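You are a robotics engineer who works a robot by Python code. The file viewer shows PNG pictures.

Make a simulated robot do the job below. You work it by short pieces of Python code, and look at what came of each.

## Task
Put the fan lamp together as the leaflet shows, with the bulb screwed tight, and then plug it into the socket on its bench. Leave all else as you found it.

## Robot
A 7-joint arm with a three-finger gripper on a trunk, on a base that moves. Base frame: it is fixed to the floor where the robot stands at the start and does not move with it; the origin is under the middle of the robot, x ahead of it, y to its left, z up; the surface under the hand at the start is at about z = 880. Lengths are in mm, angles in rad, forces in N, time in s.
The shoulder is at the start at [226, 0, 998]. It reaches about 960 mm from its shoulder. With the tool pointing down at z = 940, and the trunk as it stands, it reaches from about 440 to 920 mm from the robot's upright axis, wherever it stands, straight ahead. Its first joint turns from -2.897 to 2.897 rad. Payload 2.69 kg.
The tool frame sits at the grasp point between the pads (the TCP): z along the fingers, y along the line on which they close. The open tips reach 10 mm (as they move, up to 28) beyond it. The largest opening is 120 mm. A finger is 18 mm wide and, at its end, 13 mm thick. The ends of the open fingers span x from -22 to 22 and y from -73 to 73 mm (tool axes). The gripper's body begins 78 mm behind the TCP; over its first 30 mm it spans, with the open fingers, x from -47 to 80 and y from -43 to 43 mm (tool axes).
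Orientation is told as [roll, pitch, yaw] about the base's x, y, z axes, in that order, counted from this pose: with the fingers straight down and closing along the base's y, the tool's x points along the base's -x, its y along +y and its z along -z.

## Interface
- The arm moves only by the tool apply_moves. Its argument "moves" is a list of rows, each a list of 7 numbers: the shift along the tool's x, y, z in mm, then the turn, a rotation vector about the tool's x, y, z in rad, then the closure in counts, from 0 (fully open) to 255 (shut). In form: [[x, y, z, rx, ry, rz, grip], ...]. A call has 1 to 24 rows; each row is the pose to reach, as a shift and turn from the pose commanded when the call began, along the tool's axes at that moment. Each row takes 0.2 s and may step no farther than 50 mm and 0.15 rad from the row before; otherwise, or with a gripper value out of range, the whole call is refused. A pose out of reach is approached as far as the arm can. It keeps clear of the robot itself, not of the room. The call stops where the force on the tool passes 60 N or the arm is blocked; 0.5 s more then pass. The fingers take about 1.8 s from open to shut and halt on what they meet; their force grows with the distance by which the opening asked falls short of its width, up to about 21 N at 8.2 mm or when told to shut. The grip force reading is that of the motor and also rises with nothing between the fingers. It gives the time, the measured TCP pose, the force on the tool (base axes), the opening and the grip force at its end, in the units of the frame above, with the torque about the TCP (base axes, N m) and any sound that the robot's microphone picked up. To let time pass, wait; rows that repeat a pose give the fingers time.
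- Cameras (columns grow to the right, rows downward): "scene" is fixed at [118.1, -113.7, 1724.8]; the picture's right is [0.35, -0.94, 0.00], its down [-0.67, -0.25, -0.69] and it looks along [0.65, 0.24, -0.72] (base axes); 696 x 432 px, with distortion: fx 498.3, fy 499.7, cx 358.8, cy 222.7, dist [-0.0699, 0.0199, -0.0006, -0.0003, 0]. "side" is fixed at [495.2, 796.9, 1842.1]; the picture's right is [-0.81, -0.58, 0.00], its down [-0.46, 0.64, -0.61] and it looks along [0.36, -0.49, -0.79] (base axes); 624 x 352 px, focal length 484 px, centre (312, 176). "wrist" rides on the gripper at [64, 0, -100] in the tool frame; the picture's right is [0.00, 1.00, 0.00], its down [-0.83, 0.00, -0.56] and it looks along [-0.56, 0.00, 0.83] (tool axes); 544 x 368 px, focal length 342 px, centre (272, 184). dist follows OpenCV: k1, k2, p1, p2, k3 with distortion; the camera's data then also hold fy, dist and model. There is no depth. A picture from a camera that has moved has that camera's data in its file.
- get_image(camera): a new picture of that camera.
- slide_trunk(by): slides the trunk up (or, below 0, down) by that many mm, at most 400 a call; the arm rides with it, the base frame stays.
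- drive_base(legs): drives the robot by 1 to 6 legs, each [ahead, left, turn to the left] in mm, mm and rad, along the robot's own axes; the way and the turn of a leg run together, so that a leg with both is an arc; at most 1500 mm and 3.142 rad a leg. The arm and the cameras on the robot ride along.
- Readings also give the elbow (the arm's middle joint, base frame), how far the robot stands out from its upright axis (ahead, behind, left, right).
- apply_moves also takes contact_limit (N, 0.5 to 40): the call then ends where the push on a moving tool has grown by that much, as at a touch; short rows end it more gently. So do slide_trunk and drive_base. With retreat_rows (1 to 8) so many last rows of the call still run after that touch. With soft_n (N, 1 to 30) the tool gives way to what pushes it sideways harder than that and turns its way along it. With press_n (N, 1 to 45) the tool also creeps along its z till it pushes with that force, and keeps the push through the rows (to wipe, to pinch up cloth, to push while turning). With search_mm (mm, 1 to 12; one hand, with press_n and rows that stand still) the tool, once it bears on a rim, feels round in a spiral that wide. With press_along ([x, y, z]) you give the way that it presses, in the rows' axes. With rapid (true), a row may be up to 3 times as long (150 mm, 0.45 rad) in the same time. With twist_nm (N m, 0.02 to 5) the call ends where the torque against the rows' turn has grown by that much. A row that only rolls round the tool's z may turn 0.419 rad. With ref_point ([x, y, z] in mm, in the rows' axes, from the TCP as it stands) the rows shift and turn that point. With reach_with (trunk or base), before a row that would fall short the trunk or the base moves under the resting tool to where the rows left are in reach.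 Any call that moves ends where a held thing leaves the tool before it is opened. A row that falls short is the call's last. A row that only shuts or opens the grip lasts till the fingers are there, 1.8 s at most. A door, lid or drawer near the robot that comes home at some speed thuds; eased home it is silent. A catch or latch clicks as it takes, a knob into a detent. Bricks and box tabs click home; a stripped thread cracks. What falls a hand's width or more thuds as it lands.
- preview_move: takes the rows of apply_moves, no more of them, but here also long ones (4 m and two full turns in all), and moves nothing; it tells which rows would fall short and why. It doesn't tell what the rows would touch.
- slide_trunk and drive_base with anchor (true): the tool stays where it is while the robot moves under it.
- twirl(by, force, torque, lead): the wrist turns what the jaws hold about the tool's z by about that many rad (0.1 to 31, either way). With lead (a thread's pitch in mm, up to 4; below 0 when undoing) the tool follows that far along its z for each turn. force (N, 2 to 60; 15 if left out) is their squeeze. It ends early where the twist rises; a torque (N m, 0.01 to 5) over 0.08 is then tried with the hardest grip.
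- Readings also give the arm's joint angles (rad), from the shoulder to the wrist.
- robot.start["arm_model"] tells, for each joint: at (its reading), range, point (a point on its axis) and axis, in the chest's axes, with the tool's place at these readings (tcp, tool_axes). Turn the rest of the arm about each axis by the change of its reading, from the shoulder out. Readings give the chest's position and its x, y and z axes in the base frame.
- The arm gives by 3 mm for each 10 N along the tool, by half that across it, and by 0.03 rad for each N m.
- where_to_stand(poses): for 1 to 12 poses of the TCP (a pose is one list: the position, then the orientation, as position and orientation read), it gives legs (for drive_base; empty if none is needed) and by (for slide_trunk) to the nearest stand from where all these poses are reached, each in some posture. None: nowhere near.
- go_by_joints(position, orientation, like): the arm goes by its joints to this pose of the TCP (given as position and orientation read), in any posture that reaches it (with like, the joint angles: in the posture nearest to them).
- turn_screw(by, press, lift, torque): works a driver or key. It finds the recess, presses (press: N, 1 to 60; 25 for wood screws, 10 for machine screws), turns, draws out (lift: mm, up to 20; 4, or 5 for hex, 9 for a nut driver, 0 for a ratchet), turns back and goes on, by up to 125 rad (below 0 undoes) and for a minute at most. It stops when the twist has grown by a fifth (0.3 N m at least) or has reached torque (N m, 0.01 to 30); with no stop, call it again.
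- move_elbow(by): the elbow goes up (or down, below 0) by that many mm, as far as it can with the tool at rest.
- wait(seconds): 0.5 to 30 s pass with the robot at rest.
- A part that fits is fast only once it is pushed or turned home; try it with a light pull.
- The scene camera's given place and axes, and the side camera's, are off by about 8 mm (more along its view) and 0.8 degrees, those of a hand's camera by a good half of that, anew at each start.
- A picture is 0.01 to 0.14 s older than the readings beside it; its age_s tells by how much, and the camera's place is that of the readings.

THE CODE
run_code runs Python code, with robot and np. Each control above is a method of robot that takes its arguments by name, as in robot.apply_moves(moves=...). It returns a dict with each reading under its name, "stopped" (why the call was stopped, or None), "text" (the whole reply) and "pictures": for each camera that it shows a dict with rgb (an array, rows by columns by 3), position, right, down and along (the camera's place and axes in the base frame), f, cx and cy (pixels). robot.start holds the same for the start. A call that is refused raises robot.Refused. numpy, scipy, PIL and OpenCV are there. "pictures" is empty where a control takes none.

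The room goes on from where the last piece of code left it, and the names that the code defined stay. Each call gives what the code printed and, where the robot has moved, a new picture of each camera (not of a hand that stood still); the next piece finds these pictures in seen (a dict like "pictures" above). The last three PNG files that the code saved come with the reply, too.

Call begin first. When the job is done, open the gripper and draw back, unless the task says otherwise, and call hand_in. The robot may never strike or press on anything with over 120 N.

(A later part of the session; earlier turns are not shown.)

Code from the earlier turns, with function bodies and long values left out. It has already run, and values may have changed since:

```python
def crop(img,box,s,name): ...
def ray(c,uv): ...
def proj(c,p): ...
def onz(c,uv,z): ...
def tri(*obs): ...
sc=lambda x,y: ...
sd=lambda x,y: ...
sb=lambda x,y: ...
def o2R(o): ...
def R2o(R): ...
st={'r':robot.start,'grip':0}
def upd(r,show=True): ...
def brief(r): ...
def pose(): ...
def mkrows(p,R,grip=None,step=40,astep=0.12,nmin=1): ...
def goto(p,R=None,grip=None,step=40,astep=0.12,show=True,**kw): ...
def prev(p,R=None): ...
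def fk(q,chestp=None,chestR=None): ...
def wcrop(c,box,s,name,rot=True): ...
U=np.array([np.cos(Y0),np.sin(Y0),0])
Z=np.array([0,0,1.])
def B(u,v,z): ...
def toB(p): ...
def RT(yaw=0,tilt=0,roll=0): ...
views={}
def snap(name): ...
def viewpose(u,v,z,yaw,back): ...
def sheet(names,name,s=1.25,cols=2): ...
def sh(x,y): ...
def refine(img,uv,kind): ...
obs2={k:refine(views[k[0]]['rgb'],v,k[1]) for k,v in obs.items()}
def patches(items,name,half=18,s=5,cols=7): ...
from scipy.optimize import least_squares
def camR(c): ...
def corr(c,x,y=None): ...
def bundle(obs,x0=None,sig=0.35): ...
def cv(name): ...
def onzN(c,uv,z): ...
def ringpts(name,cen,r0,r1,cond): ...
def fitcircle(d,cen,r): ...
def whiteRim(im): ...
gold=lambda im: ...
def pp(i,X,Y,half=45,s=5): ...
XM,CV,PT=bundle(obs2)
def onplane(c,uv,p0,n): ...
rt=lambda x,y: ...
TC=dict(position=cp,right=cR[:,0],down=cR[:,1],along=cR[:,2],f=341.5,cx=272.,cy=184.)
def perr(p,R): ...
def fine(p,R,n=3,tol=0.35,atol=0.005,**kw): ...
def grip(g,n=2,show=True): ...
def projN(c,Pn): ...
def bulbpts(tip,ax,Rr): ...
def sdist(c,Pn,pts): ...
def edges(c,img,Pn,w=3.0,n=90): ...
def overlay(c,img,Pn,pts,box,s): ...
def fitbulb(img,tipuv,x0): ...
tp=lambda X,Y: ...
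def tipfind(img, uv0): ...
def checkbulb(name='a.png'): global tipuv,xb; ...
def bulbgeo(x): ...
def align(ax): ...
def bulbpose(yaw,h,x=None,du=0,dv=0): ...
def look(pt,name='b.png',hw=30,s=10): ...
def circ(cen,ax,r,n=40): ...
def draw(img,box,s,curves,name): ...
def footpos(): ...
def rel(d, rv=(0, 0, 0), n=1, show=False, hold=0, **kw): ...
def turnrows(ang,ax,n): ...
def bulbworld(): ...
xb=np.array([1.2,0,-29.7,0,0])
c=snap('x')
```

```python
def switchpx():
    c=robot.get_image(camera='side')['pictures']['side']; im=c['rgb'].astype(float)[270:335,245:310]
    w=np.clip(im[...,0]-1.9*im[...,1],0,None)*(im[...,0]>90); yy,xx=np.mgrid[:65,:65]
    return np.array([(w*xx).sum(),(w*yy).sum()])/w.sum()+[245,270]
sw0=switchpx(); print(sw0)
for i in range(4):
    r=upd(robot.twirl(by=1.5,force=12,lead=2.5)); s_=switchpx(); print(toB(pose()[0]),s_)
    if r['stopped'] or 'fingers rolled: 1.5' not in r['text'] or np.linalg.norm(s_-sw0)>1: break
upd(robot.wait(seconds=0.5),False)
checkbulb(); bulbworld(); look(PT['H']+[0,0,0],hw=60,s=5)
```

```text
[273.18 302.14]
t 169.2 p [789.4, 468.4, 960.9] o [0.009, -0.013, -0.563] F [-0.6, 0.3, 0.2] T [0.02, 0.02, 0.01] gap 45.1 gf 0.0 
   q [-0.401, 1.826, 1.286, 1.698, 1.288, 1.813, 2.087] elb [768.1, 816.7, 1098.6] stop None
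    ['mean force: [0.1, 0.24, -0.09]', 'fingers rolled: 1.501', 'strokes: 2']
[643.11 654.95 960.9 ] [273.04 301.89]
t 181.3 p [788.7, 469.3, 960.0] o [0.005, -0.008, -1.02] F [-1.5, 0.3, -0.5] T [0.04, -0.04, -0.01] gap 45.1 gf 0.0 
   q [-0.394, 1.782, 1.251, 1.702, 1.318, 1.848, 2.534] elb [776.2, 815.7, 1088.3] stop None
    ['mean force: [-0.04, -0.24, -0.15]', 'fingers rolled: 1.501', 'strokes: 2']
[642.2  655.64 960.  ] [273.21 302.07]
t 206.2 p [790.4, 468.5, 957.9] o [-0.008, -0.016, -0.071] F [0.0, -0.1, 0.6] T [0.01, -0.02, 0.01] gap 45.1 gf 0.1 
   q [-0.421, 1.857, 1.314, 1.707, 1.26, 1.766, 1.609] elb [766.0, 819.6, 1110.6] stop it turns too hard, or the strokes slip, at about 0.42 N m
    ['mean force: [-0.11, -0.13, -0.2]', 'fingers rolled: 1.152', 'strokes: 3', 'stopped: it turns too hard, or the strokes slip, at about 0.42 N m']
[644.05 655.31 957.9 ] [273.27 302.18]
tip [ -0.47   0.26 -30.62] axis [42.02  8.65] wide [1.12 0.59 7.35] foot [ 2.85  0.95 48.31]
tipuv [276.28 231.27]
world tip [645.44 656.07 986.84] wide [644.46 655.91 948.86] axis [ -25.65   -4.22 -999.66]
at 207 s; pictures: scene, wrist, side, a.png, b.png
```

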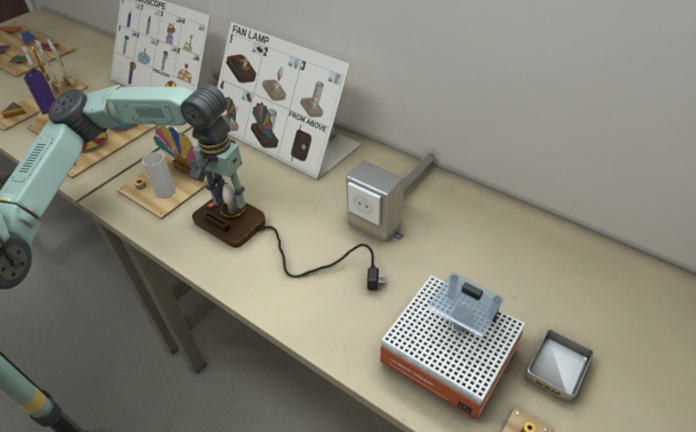

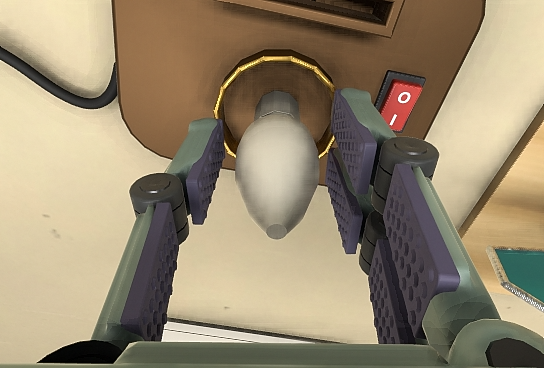

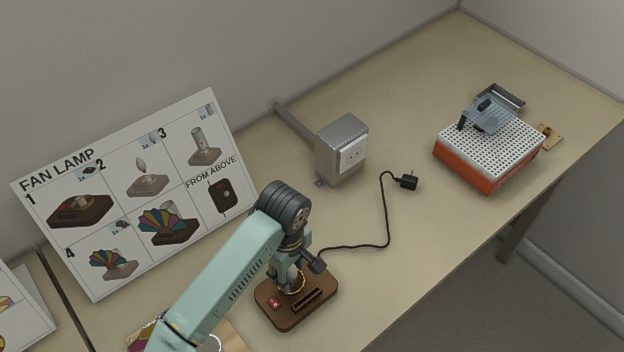

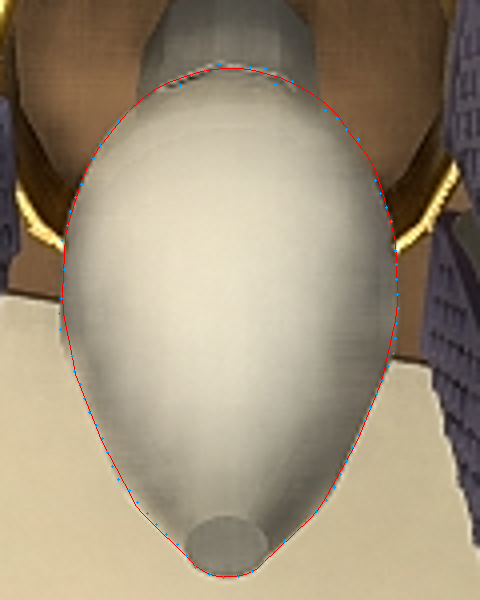

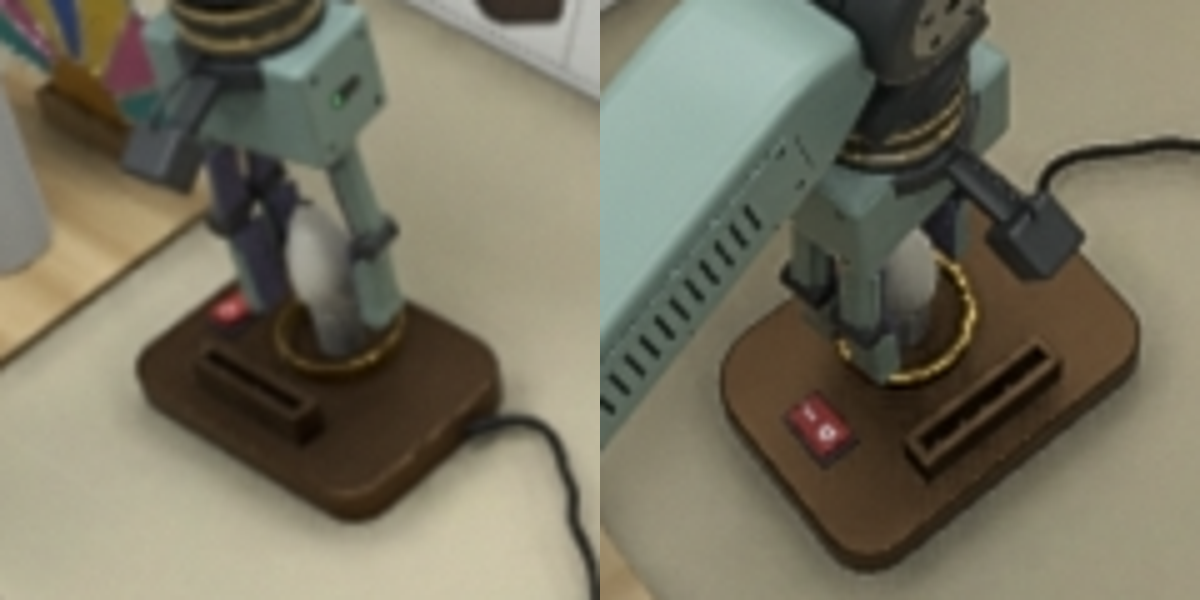

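```python
st['grip']=120; grip(120,2,False)
p,R=pose(); r=goto(p+[0,0,90],R,step=25)
for n,a in [('c1',(632,655,1045,0,55)),('c2',(632,655,1045,1.57,55))]:
    p,R=viewpose(*a); r=goto(p,R,grip=0,show=False); upd(robot.wait(seconds=0.5),False); snap(n)
wcrop(views['c1'],(160,20,400,240),4,'a.png',False); wcrop(views['c2'],(160,20,400,240),4,'b.png',False)
```

```text
t 209.0 p [790.5, 470.0, 1050.1] o [-0.009, -0.016, -0.073] F [0.1, -0.4, 0.5] T [0.01, 0.0, -0.04] gap 63.0 gf 0.1 
   q [-0.377, 1.977, 1.218, 1.538, 1.166, 1.897, 1.662] elb [749.1, 805.5, 1150.0] stop None
    ["joints allow a turn about the tool's z of: [1.396, -4.712]"]
at 214 s; pictures: scene, wrist, side, a.png, b.png
```

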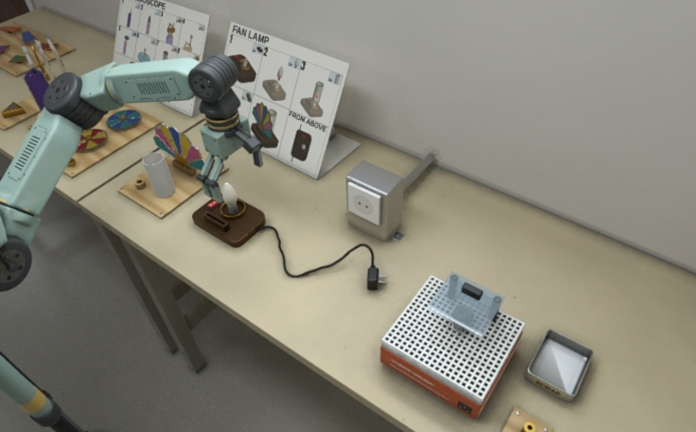

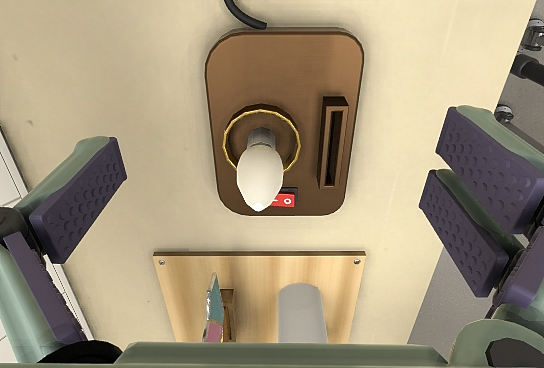

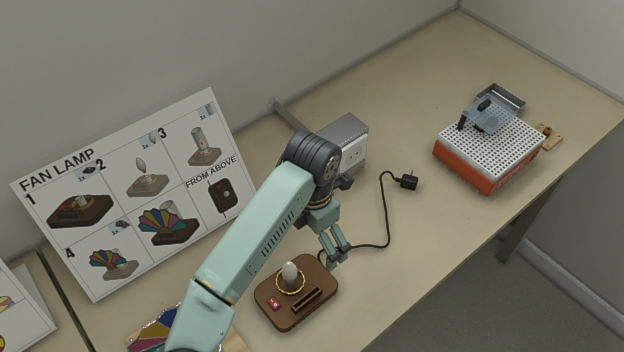

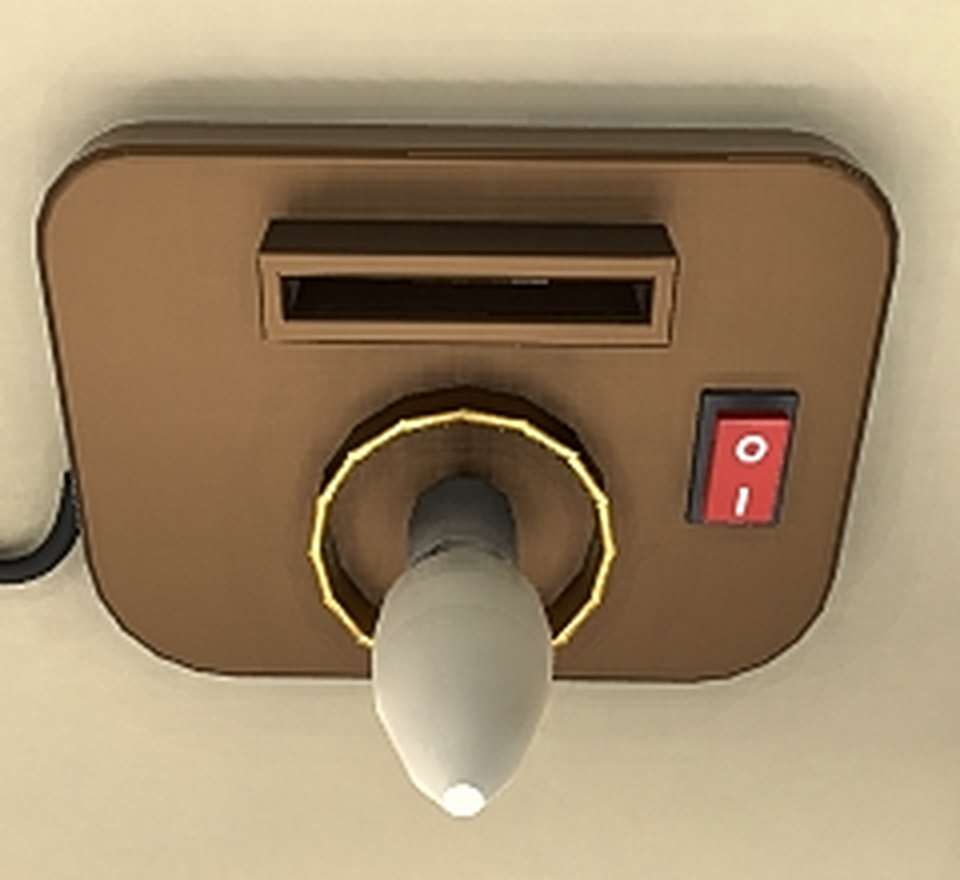

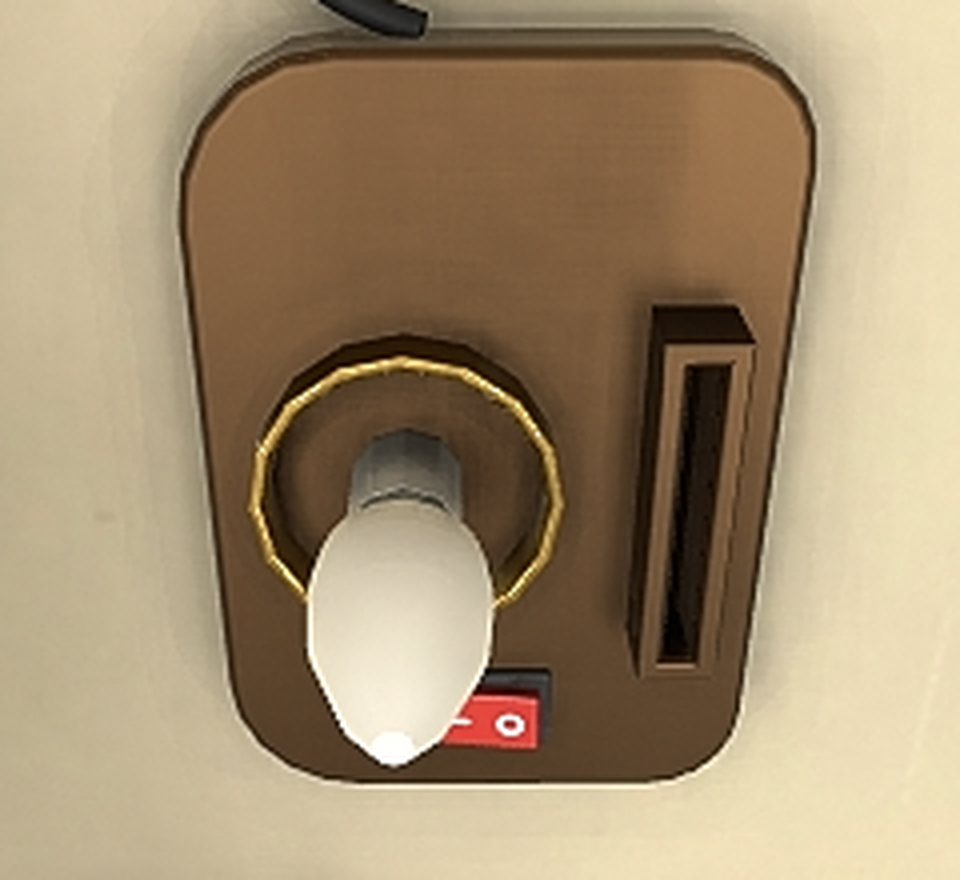

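```python
q4=lambda X,Y:np.array([160+X/4-.5,20+Y/4-.5])
obs2[('c1','O')]=refine(views['c1']['rgb'],q4(751,448),'O'); obs2[('c2','O')]=refine(views['c2']['rgb'],q4(510,724),'O')
obs2[('c2','BR')]=refine(views['c2']['rgb'],(162,262),'BR'); obs2[('c2','FR')]=refine(views['c2']['rgb'],(357,261),'FR')
for k in [('c1','O'),('c2','O'),('c2','BR'),('c2','FR')]: print(k,obs2[k]-proj(cv(k[0]),PT[k[1]]))
SL={}
for n,a,b in [('fr',(278,276),(736,364)),('br',(282,321),(685,364)),('bl',(651,324),(656,664)),('fl',(657,279),(696,664)),('tip',(463,799),(393,749))]:
    p,e=tri((cv('c1'),q4(*a)),(cv('c2'),q4(*b))); SL[n]=toB(p); print(n,toB(p),e)
d={n:ringpts(n,[642,655,912.3],25,33,lambda im:(im[...,0]>170)&(im[...,1]>135)&(im[...,0]-im[...,2]>85)) for n in ['c1','c2']}; x=fitcircle(d,[642,655,912.3],29)
print('base top',toB(onplane(cv('c1'),q4(465,386),B(642-30,655,0),U)))
cen=np.array([601.7,867.9,991])
d={n:ringpts(n,cen,21,29,whiteRim) for n in ['t2','t3','t4','t5','s0']}; CH=fitcircle(d,cen,25)
```

```text
('c1', 'O') [0.67 0.33]
('c2', 'O') [0.78 0.14]
('c2', 'BR') [ 0.24 -0.1 ]
('c2', 'FR') [ 0.95 -0.46]
fr [583.14 622.56 922.39] [0.6, 0.6]
br [591.67 622.84 921.19] [0.3, 0.3]
bl [591.34 687.07 920.43] [0.4, 0.4]
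fl [583.3  687.25 920.33] [0.6, 0.6]
tip [641.45 655.23 989.74] [0.4, 0.4]
circle [641.43 655.03 913.07  29.08] spread [-1.29 -0.    1.15] {'c1': 201, 'c2': 241}
base top [612.   655.39 900.82]
circle [601.81 867.96 991.18  24.64] spread [-1.54 -0.    1.36] {'t2': 112, 't3': 175, 't4': 187, 't5': 342, 's0': 296}
at 214 s; pictures: none, as the robot has not moved
```

```python
Rc_=RT(0.4)
p,R=pose(); goto(p+[0,0,30],R,show=False)
r=goto(B(601.8,760,1075),Rc_,grip=85,show=False)
r=goto(B(601.8,868,1060),Rc_)
r=goto(B(601.8,868,975),Rc_,contact_limit=4); print(toB(pose()[0]))
c=snap('pre_ch'); p,R=pose(); print('chimney in tool',R.T@(B(*CH[:3])-p))
```

```text
t 218.1 p [803.7, 684.2, 1060.7] o [-0.002, -0.003, 0.146] F [0.2, 0.0, -0.2] T [-0.01, -0.01, 0.02] gap 79.6 gf 0.0 
   q [-0.976, 1.939, 1.033, 1.826, 1.042, 1.948, 1.686] elb [686.9, 994.4, 1145.6] stop None
    ["joints allow a turn about the tool's z of: [1.222, -4.712]"]
t 221.9 p [803.5, 686.4, 973.5] o [0.0, 0.001, 0.138] F [-0.4, -0.7, 0.5] T [0.02, 0.05, -0.03] gap 79.6 gf 0.1 
   q [-1.042, 1.881, 1.185, 1.995, 1.121, 1.773, 1.693] elb [684.8, 1015.7, 1124.4] stop None
    ["joints allow a turn about the tool's z of: [1.396, -4.712]"]
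[600.9  869.29 973.5 ]
chimney in tool [ -0.3   -1.58 -17.68]
at 222 s; pictures: scene, wrist, side
```

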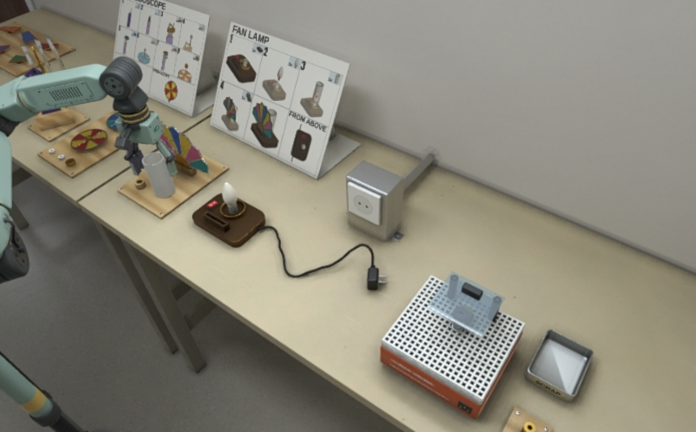

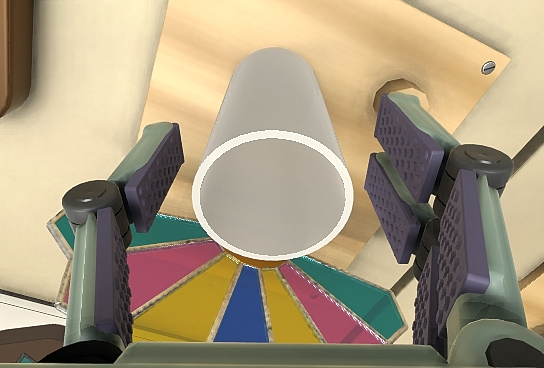

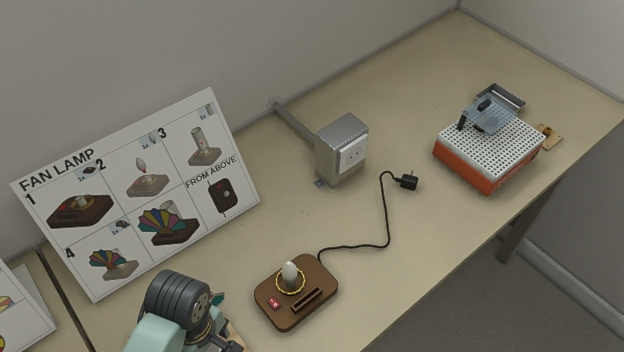

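```python
def cylpts(top,ax,r=26.0,L=105):
    ax=ax/np.linalg.norm(ax); return np.r_[circ(top,ax,r,60),circ(top+ax*L,ax,r,60)]
xc=np.array([0,-1.2,-17.7,0,0])
def fitchim(img,x0,name='a.png'):
    x=np.array(x0,float)
    for it in range(3):
        e=edges(TC,img,cylpts(x[:3],np.r_[x[3:5],1]),6 if it==0 else 2.5,140)
        s=least_squares(lambda x:sdist(TC,cylpts(x[:3],np.r_[x[3:5],1]),e),x,loss='cauchy',f_scale=0.5,x_scale=[1,1,1,.02,.02]); x=s.x
    ax=np.r_[x[3:5],1];ax/=np.linalg.norm(ax)
    print('top',x[:3],'axis',x[3:5]*1000,'foot',x[:3]+ax*105)
    overlay(TC,img,cylpts(x[:3],ax),e,(180,30,380,280),3).save(name); return x
xc0=fitchim(views['pre_ch']['rgb'],xc); p,R=pose(); print('true',R.T@(B(*CH[:3])-p),R.T@(-Z)*1000,R.T@(B(CH[0],CH[1],886)-p))
chbias=R.T@(B(CH[0],CH[1],886)-p)-(xc0[:3]+np.r_[xc0[3:5],1]*105); axbias=(R.T@(-Z))[:2]-xc0[3:5]
r=upd(robot.apply_moves(moves=[[0,-1.2,0,0,0,0,125]]*3))
grip(140); grip(160,3)
c=snap('grip_ch'); xc=fitchim(c['rgb'],xc0+[0,1.5,0,0,0],'b.png')
```

```text
top [ -0.81  -1.1  -16.97] axis [ 1.99 -2.24] foot [-0.6  -1.34 88.03]
true [ -0.3   -1.58 -17.68] [  -1.    0. 1000.] [-0.41 -1.58 87.5 ]
t 222.5 p [804.3, 684.3, 975.1] o [0.0, 0.001, 0.138] F [-0.8, 0.1, -0.4] T [-0.02, -0.01, 0.01] gap 61.4 gf 0.0 
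   q [-1.037, 1.883, 1.187, 1.991, 1.122, 1.772, 1.691] elb [685.5, 1015.5, 1123.0] stop None
    ['mean force: [0.07, -0.11, -0.22]', "joints allow a turn about the tool's z of: [1.396, -4.712]"]
t 223.3 p [804.4, 684.4, 975.1] o [0.0, 0.001, 0.138] F [-0.2, 0.6, 0.7] T [0.02, -0.02, 0.0] gap 53.8 gf 0.1 
   q [-1.037, 1.883, 1.187, 1.991, 1.122, 1.772, 1.691] elb [685.5, 1015.5, 1123.0] stop None
    ['mean force: [0.26, 0.06, -0.06]', "joints allow a turn about the tool's z of: [1.396, -4.712]"]
t 224.5 p [804.3, 684.3, 975.1] o [0.0, 0.001, 0.14] F [-0.5, 0.1, 1.2] T [-0.01, -0.02, -0.01] gap 51.1 gf 13.2 
   q [-1.037, 1.883, 1.187, 1.991, 1.122, 1.772, 1.689] elb [685.5, 1015.5, 1123.0] stop None
    ['mean force: [0.12, -0.1, 0.34]', "joints allow a turn about the tool's z of: [1.396, -4.712]"]
top [ -0.29   0.65 -17.21] axis [-0.99 -2.4 ] foot [-0.39  0.39 87.79]
at 225 s; pictures: scene, wrist, side, a.png, b.png
```

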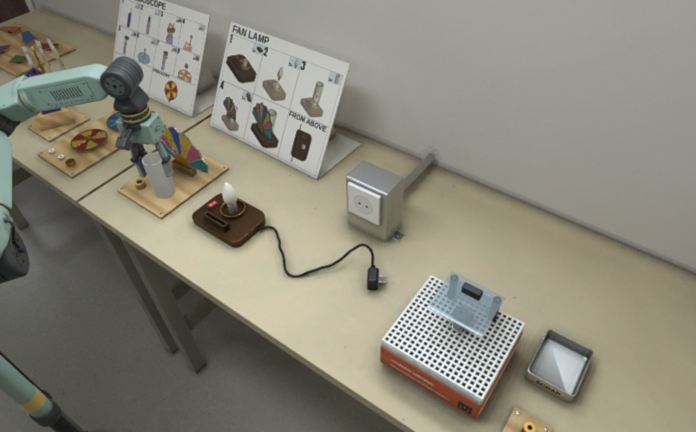

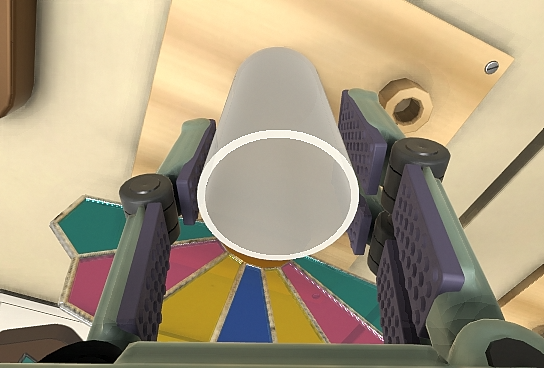

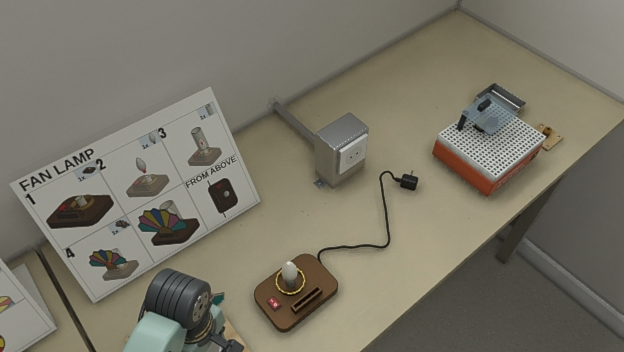

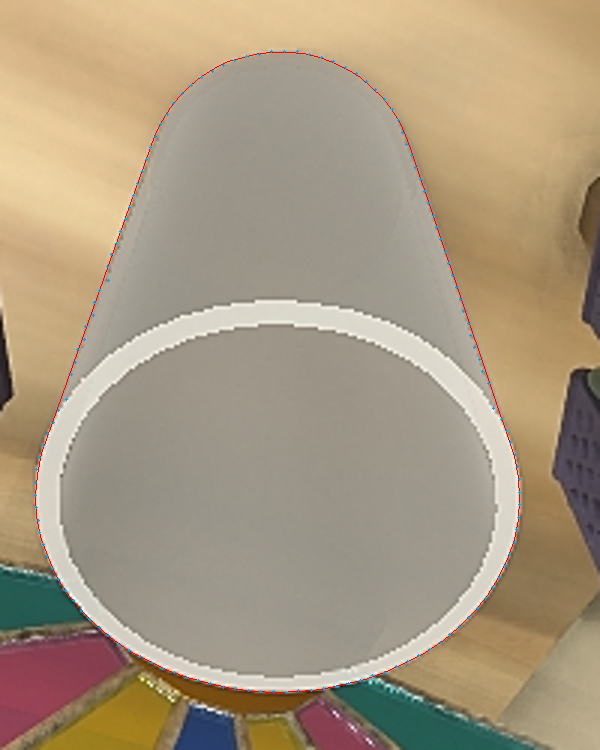

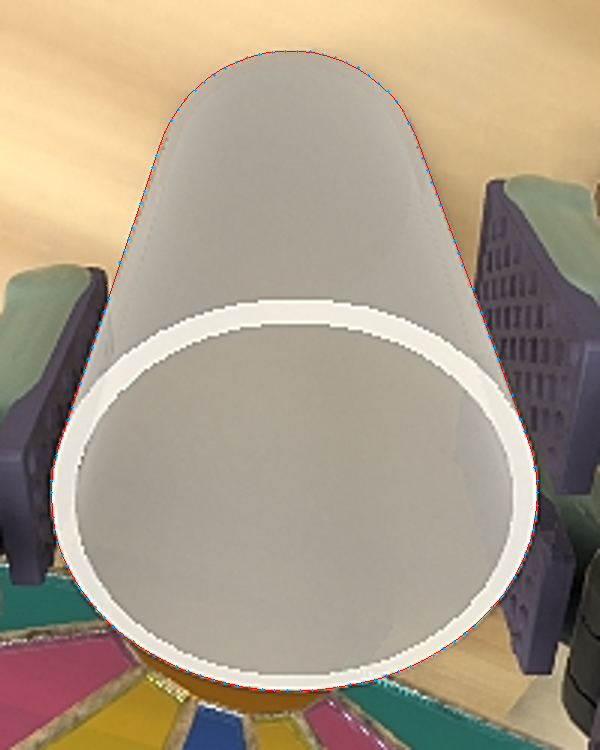

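```python
p,R=pose(); r=goto(p+[0,0,20],R,step=8,show=False); r=goto(p+[0,0,120],R,step=25)
c=snap('ch_up'); xc=fitchim(c['rgb'],xc)
def chgeo():
    ax=np.r_[xc[3:5],1];ax/=np.linalg.norm(ax); return xc[:3]+ax*105+np.array([0.2,-0.2,0]),ax
RING=np.array([641.8,655.0,912.7])
def chpose(h,yaw=0.4):
    foot,ax=chgeo(); R=RT(yaw)@align(ax); return B(RING[0],RING[1],RING[2]+h)-R@foot,R
def chpos():
    foot,ax=chgeo(); p,R=pose(); return toB(p+R@foot)-RING, toB(R@ax)*1000
r=goto(B(610,740,1098),Rc_,step=25,show=False)
r=goto(*chpose(95),step=20); print(chpos())
c=snap('ch_over'); xc=fitchim(c['rgb'],xc,'b.png'); print(chpos())
```

```text
t 226.9 p [804.0, 685.0, 1096.0] o [0.0, 0.001, 0.14] F [-0.4, -0.2, 0.0] T [-0.01, -0.01, -0.02] gap 51.1 gf 12.6 
   q [-0.993, 2.047, 1.033, 1.738, 0.967, 1.953, 1.752] elb [671.3, 985.0, 1182.2] stop None
    ["joints allow a turn about the tool's z of: [1.222, -4.712]"]
top [ -0.27   0.63 -17.21] axis [-0.66 -0.35] foot [-0.34  0.59 87.79]
t 230.1 p [788.1, 469.7, 1095.9] o [0.001, -0.001, 0.14] F [-0.3, -0.3, 0.1] T [0.01, 0.03, -0.01] gap 51.1 gf 12.3 
   q [-0.365, 2.135, 1.286, 1.41, 1.03, 1.897, 1.534] elb [722.4, 797.3, 1201.6] stop None
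    ["joints allow a turn about the tool's z of: [1.396, -4.538]"]
(array([-0.26,  1.41, 95.41]), array([    1.28,     1.25, -1000.  ]))
top [ -0.3    0.64 -17.22] axis [ 0.74 -1.16] foot [-0.22  0.52 87.78]
(array([-0.34,  1.3 , 95.42]), array([    0.3 ,    -0.05, -1000.  ]))
at 230 s; pictures: scene, wrist, side, a.png, b.png
```

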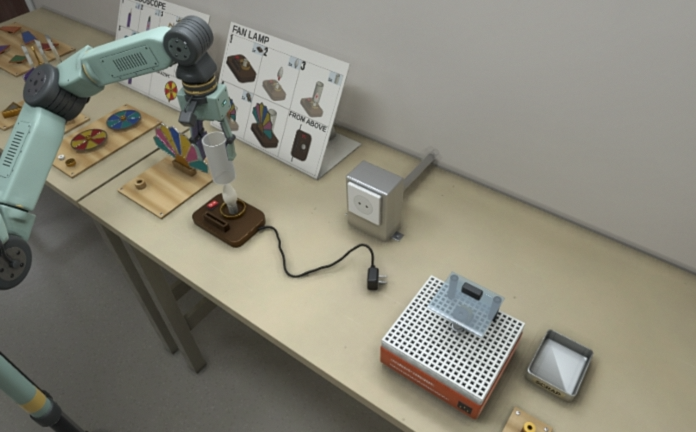

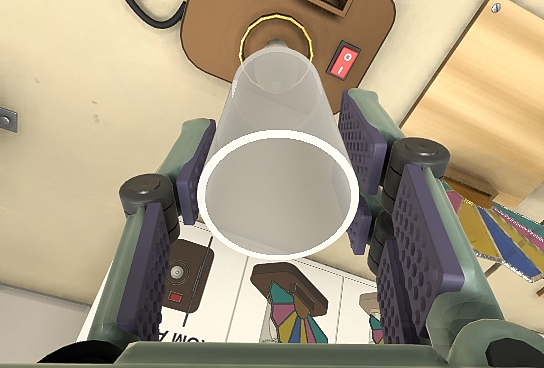

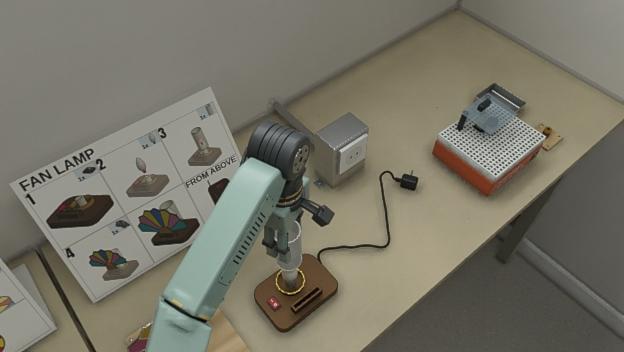

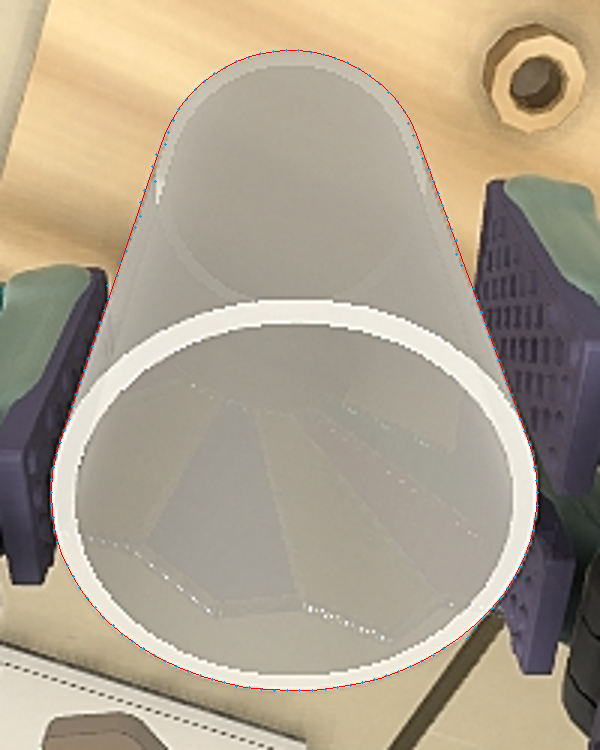

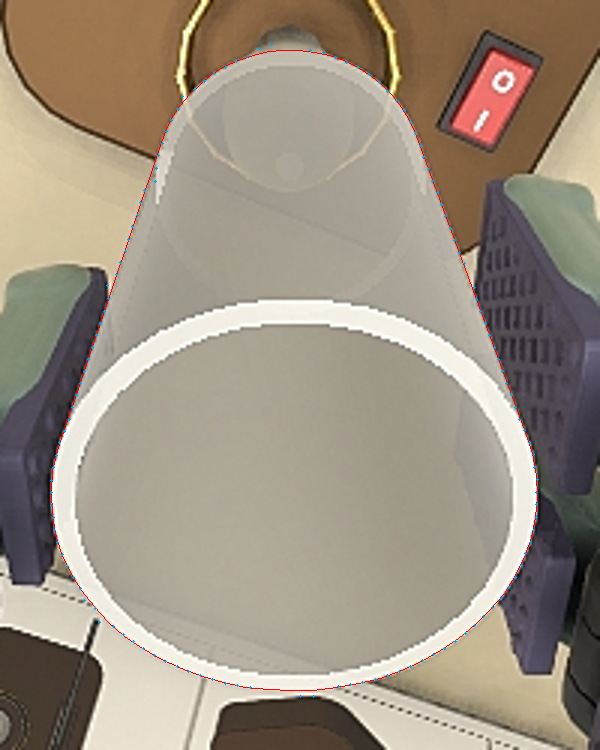

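```python
for dz in (30,30,20,10):
    f,a=chpos()
    r=rel([-0.7*f[0],-0.7*f[1],-dz],n=int(dz/5),contact_limit=3); print(chpos(),r['force'],r['stopped'])
    if r['stopped']: break
c=snap('ch_low'); cc=cv('ch_low')
draw(c['rgb'],(215,25,340,130),8,[(projN(cc,circ(B(*RING),Z,29)),'red')],'a.png')
```

```text
(array([ 0.32, -0.72, 64.82]), array([   -1.54,    -0.83, -1000.  ])) [-0.4, 0.9, -1.3] None
(array([ 0.92, -0.33, 35.62]), array([    0.3 ,    -0.05, -1000.  ])) [-0.4, -0.3, -0.4] None
(array([-0.96,  1.  , 16.12]), array([   -1.54,    -0.83, -1000.  ])) [-0.2, -0.2, -1.1] None
(array([-0.42,  0.46,  7.02]), array([    0.69,    -0.97, -1000.  ])) [0.3, -0.5, -1.1] None
at 235 s; pictures: scene, wrist, side, a.png
```

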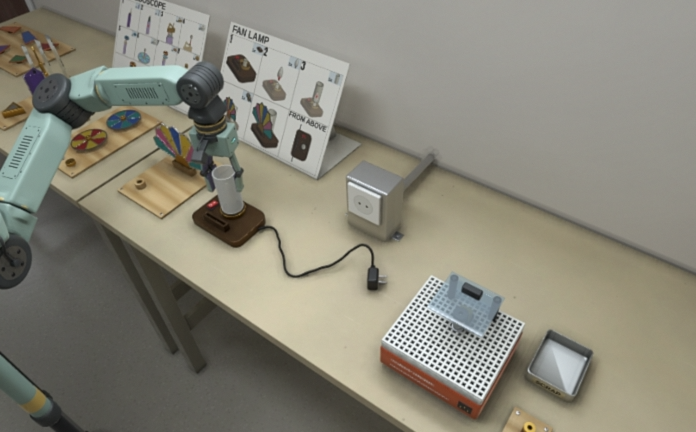

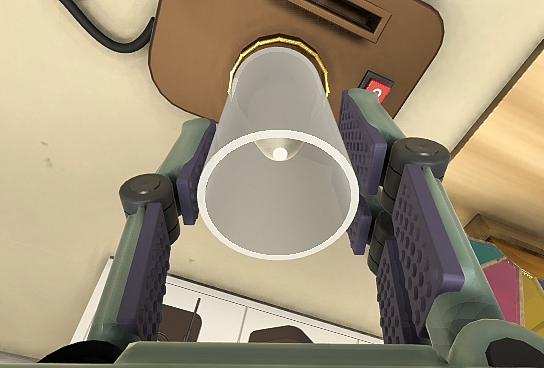

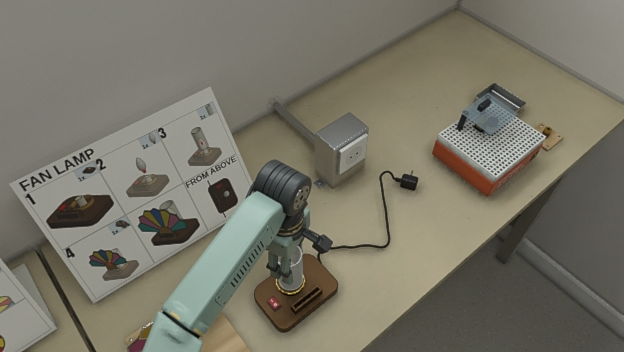

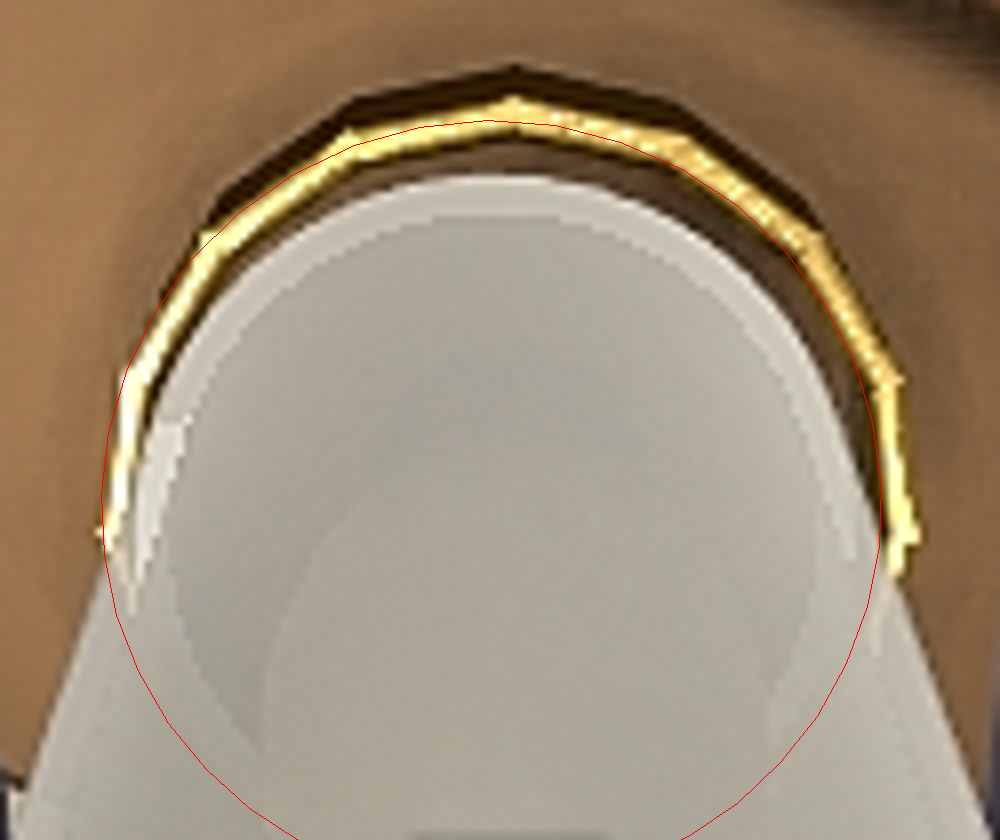

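```python
def ring_in_tool(img,h):
    foot,ax=chgeo(); z=foot[2]+h; im=img.astype(int); yy,xx=np.mgrid[:368,:544]; uv=np.c_[xx.ravel(),yy.ravel()]
    q=onzN(TC,uv,z); rr=np.hypot(q[:,0],q[:,1]); m=(rr>25)&(rr<33)&(q[:,0]>-2)&((im[...,0]>190)&(im[...,1]>150)&(im[...,0]-im[...,2]>70)).ravel()
    s=least_squares(lambda x:np.hypot(q[m,0]-x[0],q[m,1]-x[1])-29.1,[0,0],loss='soft_l1'); return s.x-(xc[:2]+xc[3:5]*105), m.sum()
d,n=ring_in_tool(c['rgb'],7); print(d,n)
r=upd(robot.apply_moves(moves=[[float(d[0]*0.6),float(d[1]*0.7),4,0,0,0,st['grip']]],contact_limit=3),False); print(chpos(),r['stopped'])
c=snap('ch_low2'); print(ring_in_tool(c['rgb'],chpos()[0][2]))
for i in range(6):
    r=rel([0,0,-3],n=2,contact_limit=3); print(chpos(),r['force'],r['stopped'])
    if r['stopped']: break
upd(robot.wait(seconds=0.6)); c=snap('ch_low3'); xc=fitchim(c['rgb'],xc,'b.png'); print(chpos()); draw(c['rgb'],(215,25,340,130),8,[],'a.png')
```

```text
[-1.    1.17] 312
(array([0.75, 0.36, 1.42]), array([    0.69,    -0.97, -1000.  ])) None
(array([0.27, 0.21]), np.int64(296))
(array([ 0.64, -0.32, -1.18]), array([   -1.15,    -1.75, -1000.  ])) [0.1, 0.1, -1.0] None
(array([ 0.49, -0.15, -3.58]), array([   -1.15,    -1.75, -1000.  ])) [0.0, -0.2, -0.5] None
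(array([ 0.25, -0.01, -6.58]), array([   -1.15,    -1.75, -1000.  ])) [0.6, -0.5, -1.1] None
(array([  0.24,  -0.09, -10.78]), array([    0.69,    -0.97, -1000.  ])) [-0.6, 0.3, -1.2] None
(array([  1.07,  -0.07, -11.28]), array([    0.69,    -0.97, -1000.  ])) [-0.4, -0.4, 0.1] stopped in row 2: the force on the tool changed by as much as was asked; the commanded pose now lies on the row's line, as far along as the tool got
t 241.2 p [789.1, 468.1, 989.2] o [0.0, -0.001, 0.14] F [0.2, -0.5, -0.1] T [-0.02, 0.01, 0.01] gap 51.1 gf 12.4 
   q [-0.428, 2.005, 1.375, 1.644, 1.119, 1.716, 1.461] elb [748.4, 819.8, 1154.3] stop None
    ['mean force: [0.27, -0.02, -0.01]']
top [ -0.56   0.73 -17.29] axis [16.61 -7.63] foot [ 1.18 -0.07 87.7 ]
(array([  0.01,  -1.17, -11.2 ]), array([ -11.42,  -13.09, -999.85]))
at 241 s; pictures: scene, wrist, side, b.png, a.png
```

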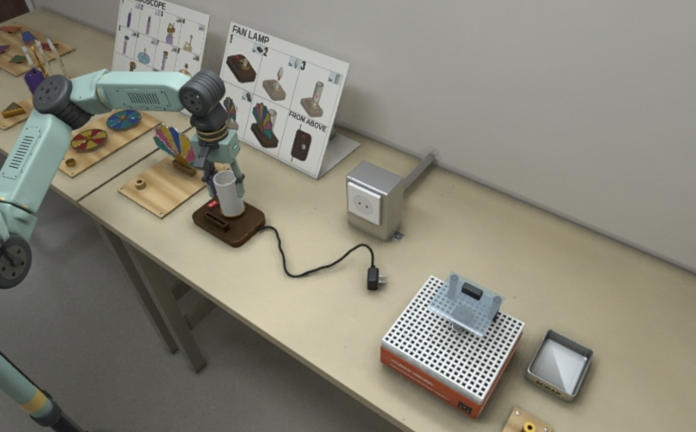

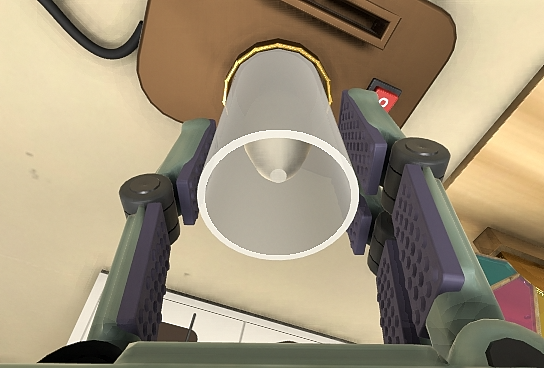

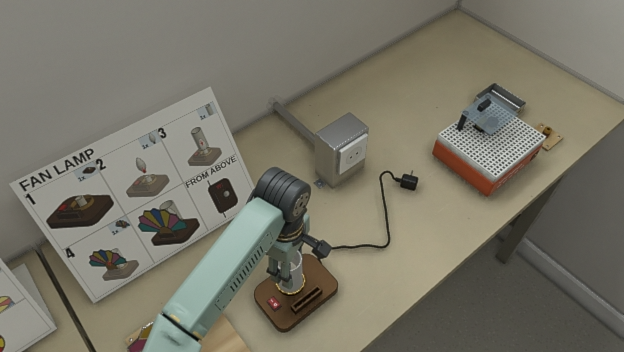

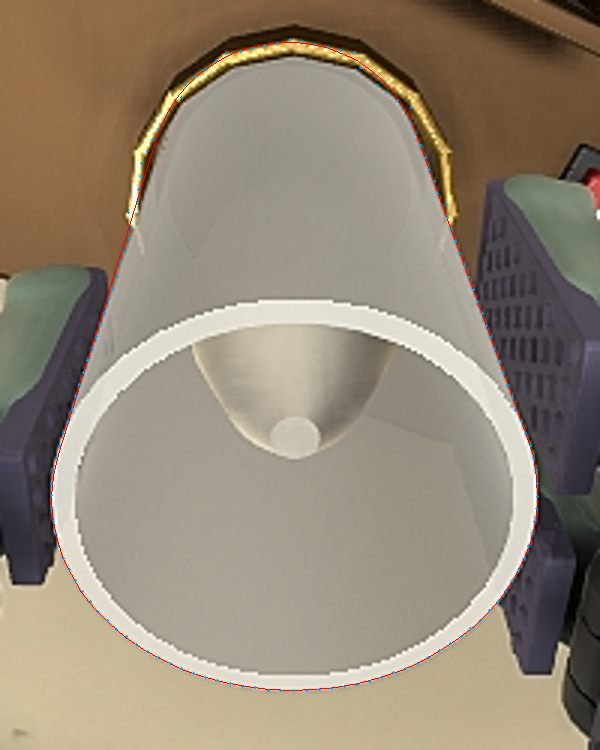

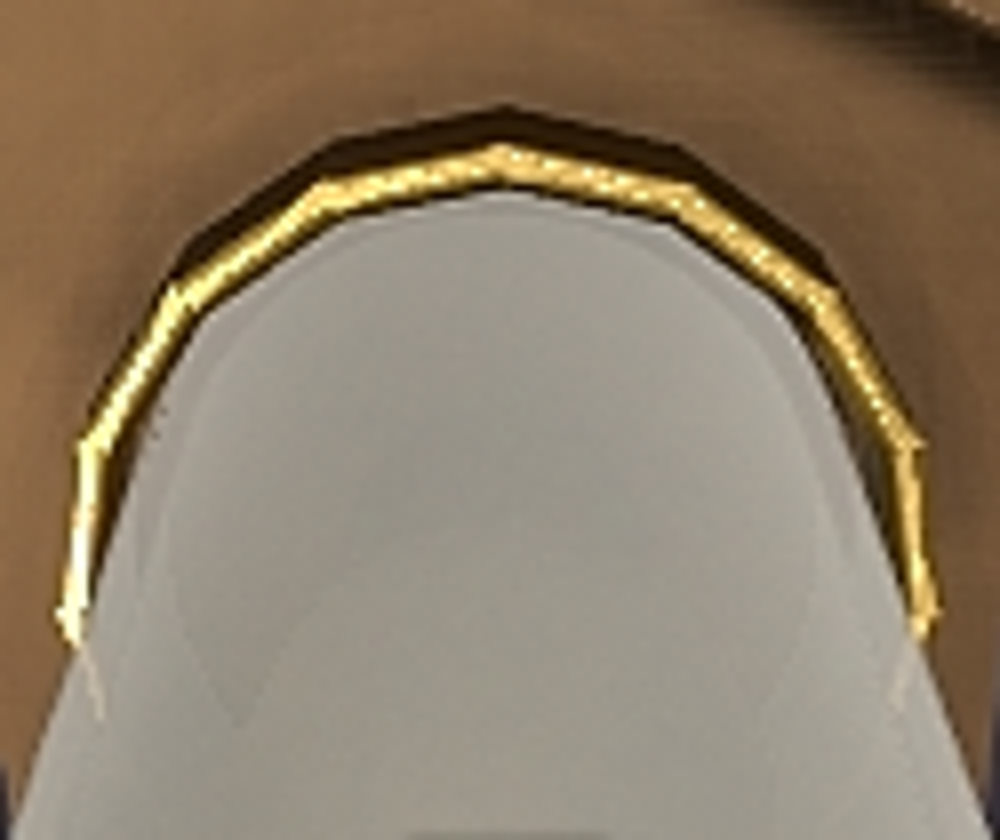

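```python
r=upd(robot.apply_moves(moves=[[0,0,0,0,0,0,st['grip']]]*7,press_n=6))
r=rel([0,0,1.2]); grip(135,2); grip(80,2)
p,R=pose(); r=goto(p+[0,0,50],R,contact_limit=4,show=False); r=goto(p+[0,0,100],R)
look(PT['H']+[0,0,20],hw=60,s=5)
```

```text
t 242.7 p [789.1, 468.1, 989.2] o [0.0, -0.001, 0.14] F [0.7, -1.1, 3.8] T [0.03, -0.02, -0.01] gap 51.1 gf 13.1 
   q [-0.428, 2.005, 1.377, 1.644, 1.121, 1.716, 1.459] elb [748.4, 819.8, 1154.3] stop None
    ['mean force: [0.85, -0.18, 4.1]', "joints allow a turn about the tool's z of: [1.571, -4.538]"]
t 243.9 p [787.5, 468.0, 987.7] o [-0.003, 0.004, 0.14] F [-0.3, 0.9, -0.5] T [0.0, 0.02, -0.01] gap 56.8 gf 0.0 
   q [-0.429, 2.002, 1.375, 1.644, 1.117, 1.716, 1.461] elb [746.1, 822.1, 1155.4] stop None
    ['mean force: [0.75, 0.17, 0.72]', "joints allow a turn about the tool's z of: [1.571, -4.538]"]
t 244.9 p [787.5, 468.0, 987.7] o [-0.003, 0.004, 0.14] F [-0.5, 0.2, 0.5] T [-0.06, 0.01, -0.01] gap 82.0 gf 0.0 
   q [-0.429, 2.002, 1.375, 1.644, 1.117, 1.716, 1.461] elb [746.1, 822.1, 1155.4] stop None
    ['mean force: [0.39, -0.06, -0.07]', "joints allow a turn about the tool's z of: [1.571, -4.538]"]
t 248.1 p [788.0, 468.0, 1088.5] o [-0.003, 0.004, 0.14] F [0.0, 0.0, 0.4] T [-0.02, -0.01, -0.01] gap 82.0 gf 0.1 
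   q [-0.37, 2.119, 1.288, 1.428, 1.033, 1.885, 1.525] elb [725.2, 801.4, 1197.0] stop None
    ["joints allow a turn about the tool's z of: [1.396, -4.538]"]
at 248 s; pictures: scene, wrist, side, b.png
```

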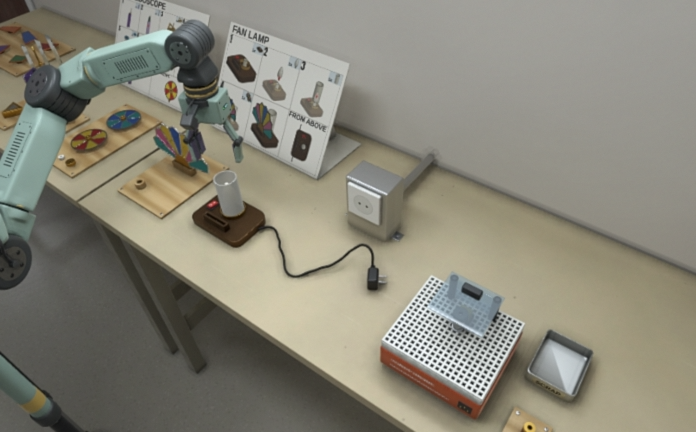

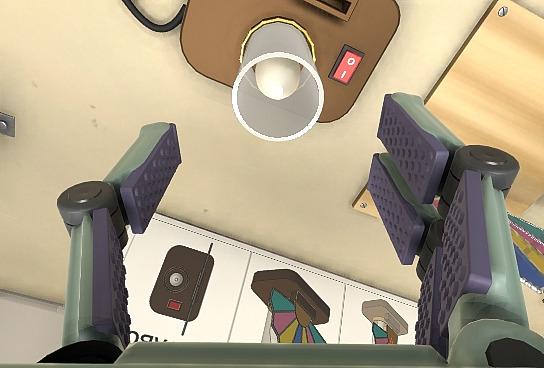

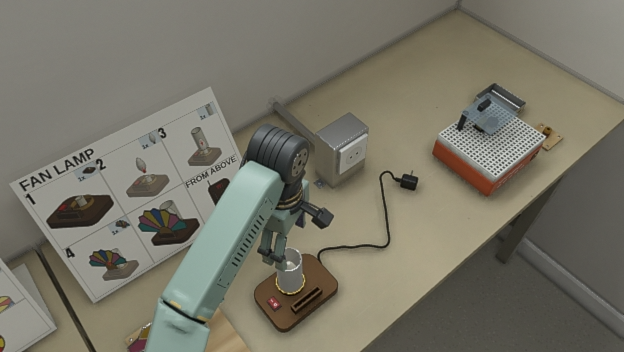

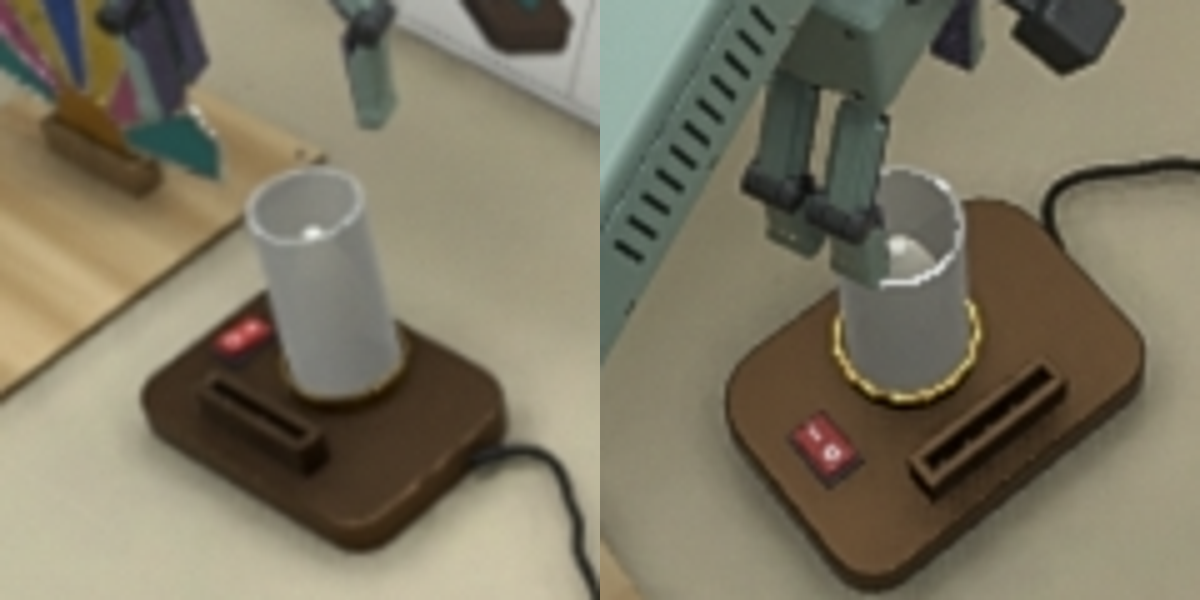

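```python
r=goto(B(620,890,1085),RT(0.2),grip=0,show=False)
r=goto(B(610,890,1010),RT(0.0),show=False); upd(robot.wait(seconds=0.5)); snap('f1')
r=goto(B(620,890,1085),RT(0.2),show=False)
r=goto(B(690,840,1085),RT(1.57),show=False); upd(robot.wait(seconds=0.5)); snap('f2')
r=goto(B(740,870,1085),RT(2.7),show=False); upd(robot.wait(seconds=0.5)); snap('f3')
wcrop(views['f1'],(0,0,544,368),2.5,'a.png',False); wcrop(views['f2'],(0,0,544,368),2.5,'b.png',False); wcrop(views['f3'],(0,0,544,368),2.5,'c.png',False)
```

```text
t 251.2 p [816.6, 704.5, 1011.4] o [0.009, 0.002, -0.259] F [0.0, 0.9, -0.3] T [0.02, -0.01, 0.0] gap 119.9 gf 0.1 
   q [-1.045, 1.899, 1.122, 1.902, 1.098, 1.868, 2.15] elb [678.3, 1015.9, 1125.6] stop None
    ['mean force: [-0.11, -0.24, -0.16]']
t 255.6 p [883.3, 637.9, 1081.7] o [0.001, 0.0, 1.312] F [0.0, 0.1, -0.7] T [-0.02, 0.01, 0.0] gap 119.9 gf 0.0 
   q [-0.791, 2.124, 1.293, 1.464, 1.023, 1.862, 0.744] elb [696.4, 924.2, 1196.8] stop None
    ['mean force: [0.08, 0.11, -0.11]']
t 258.5 p [937.4, 651.0, 1086.2] o [-0.003, 0.003, 2.439] F [0.4, -0.6, -0.1] T [0.0, -0.02, -0.02] gap 119.9 gf 0.3 
   q [-0.712, 2.138, 1.405, 1.255, 1.065, 1.873, -0.216] elb [707.2, 899.8, 1197.2] stop None
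    ['mean force: [-0.29, -0.17, -0.21]']
at 258 s; pictures: scene, wrist, side, a.png, b.png, c.png
```

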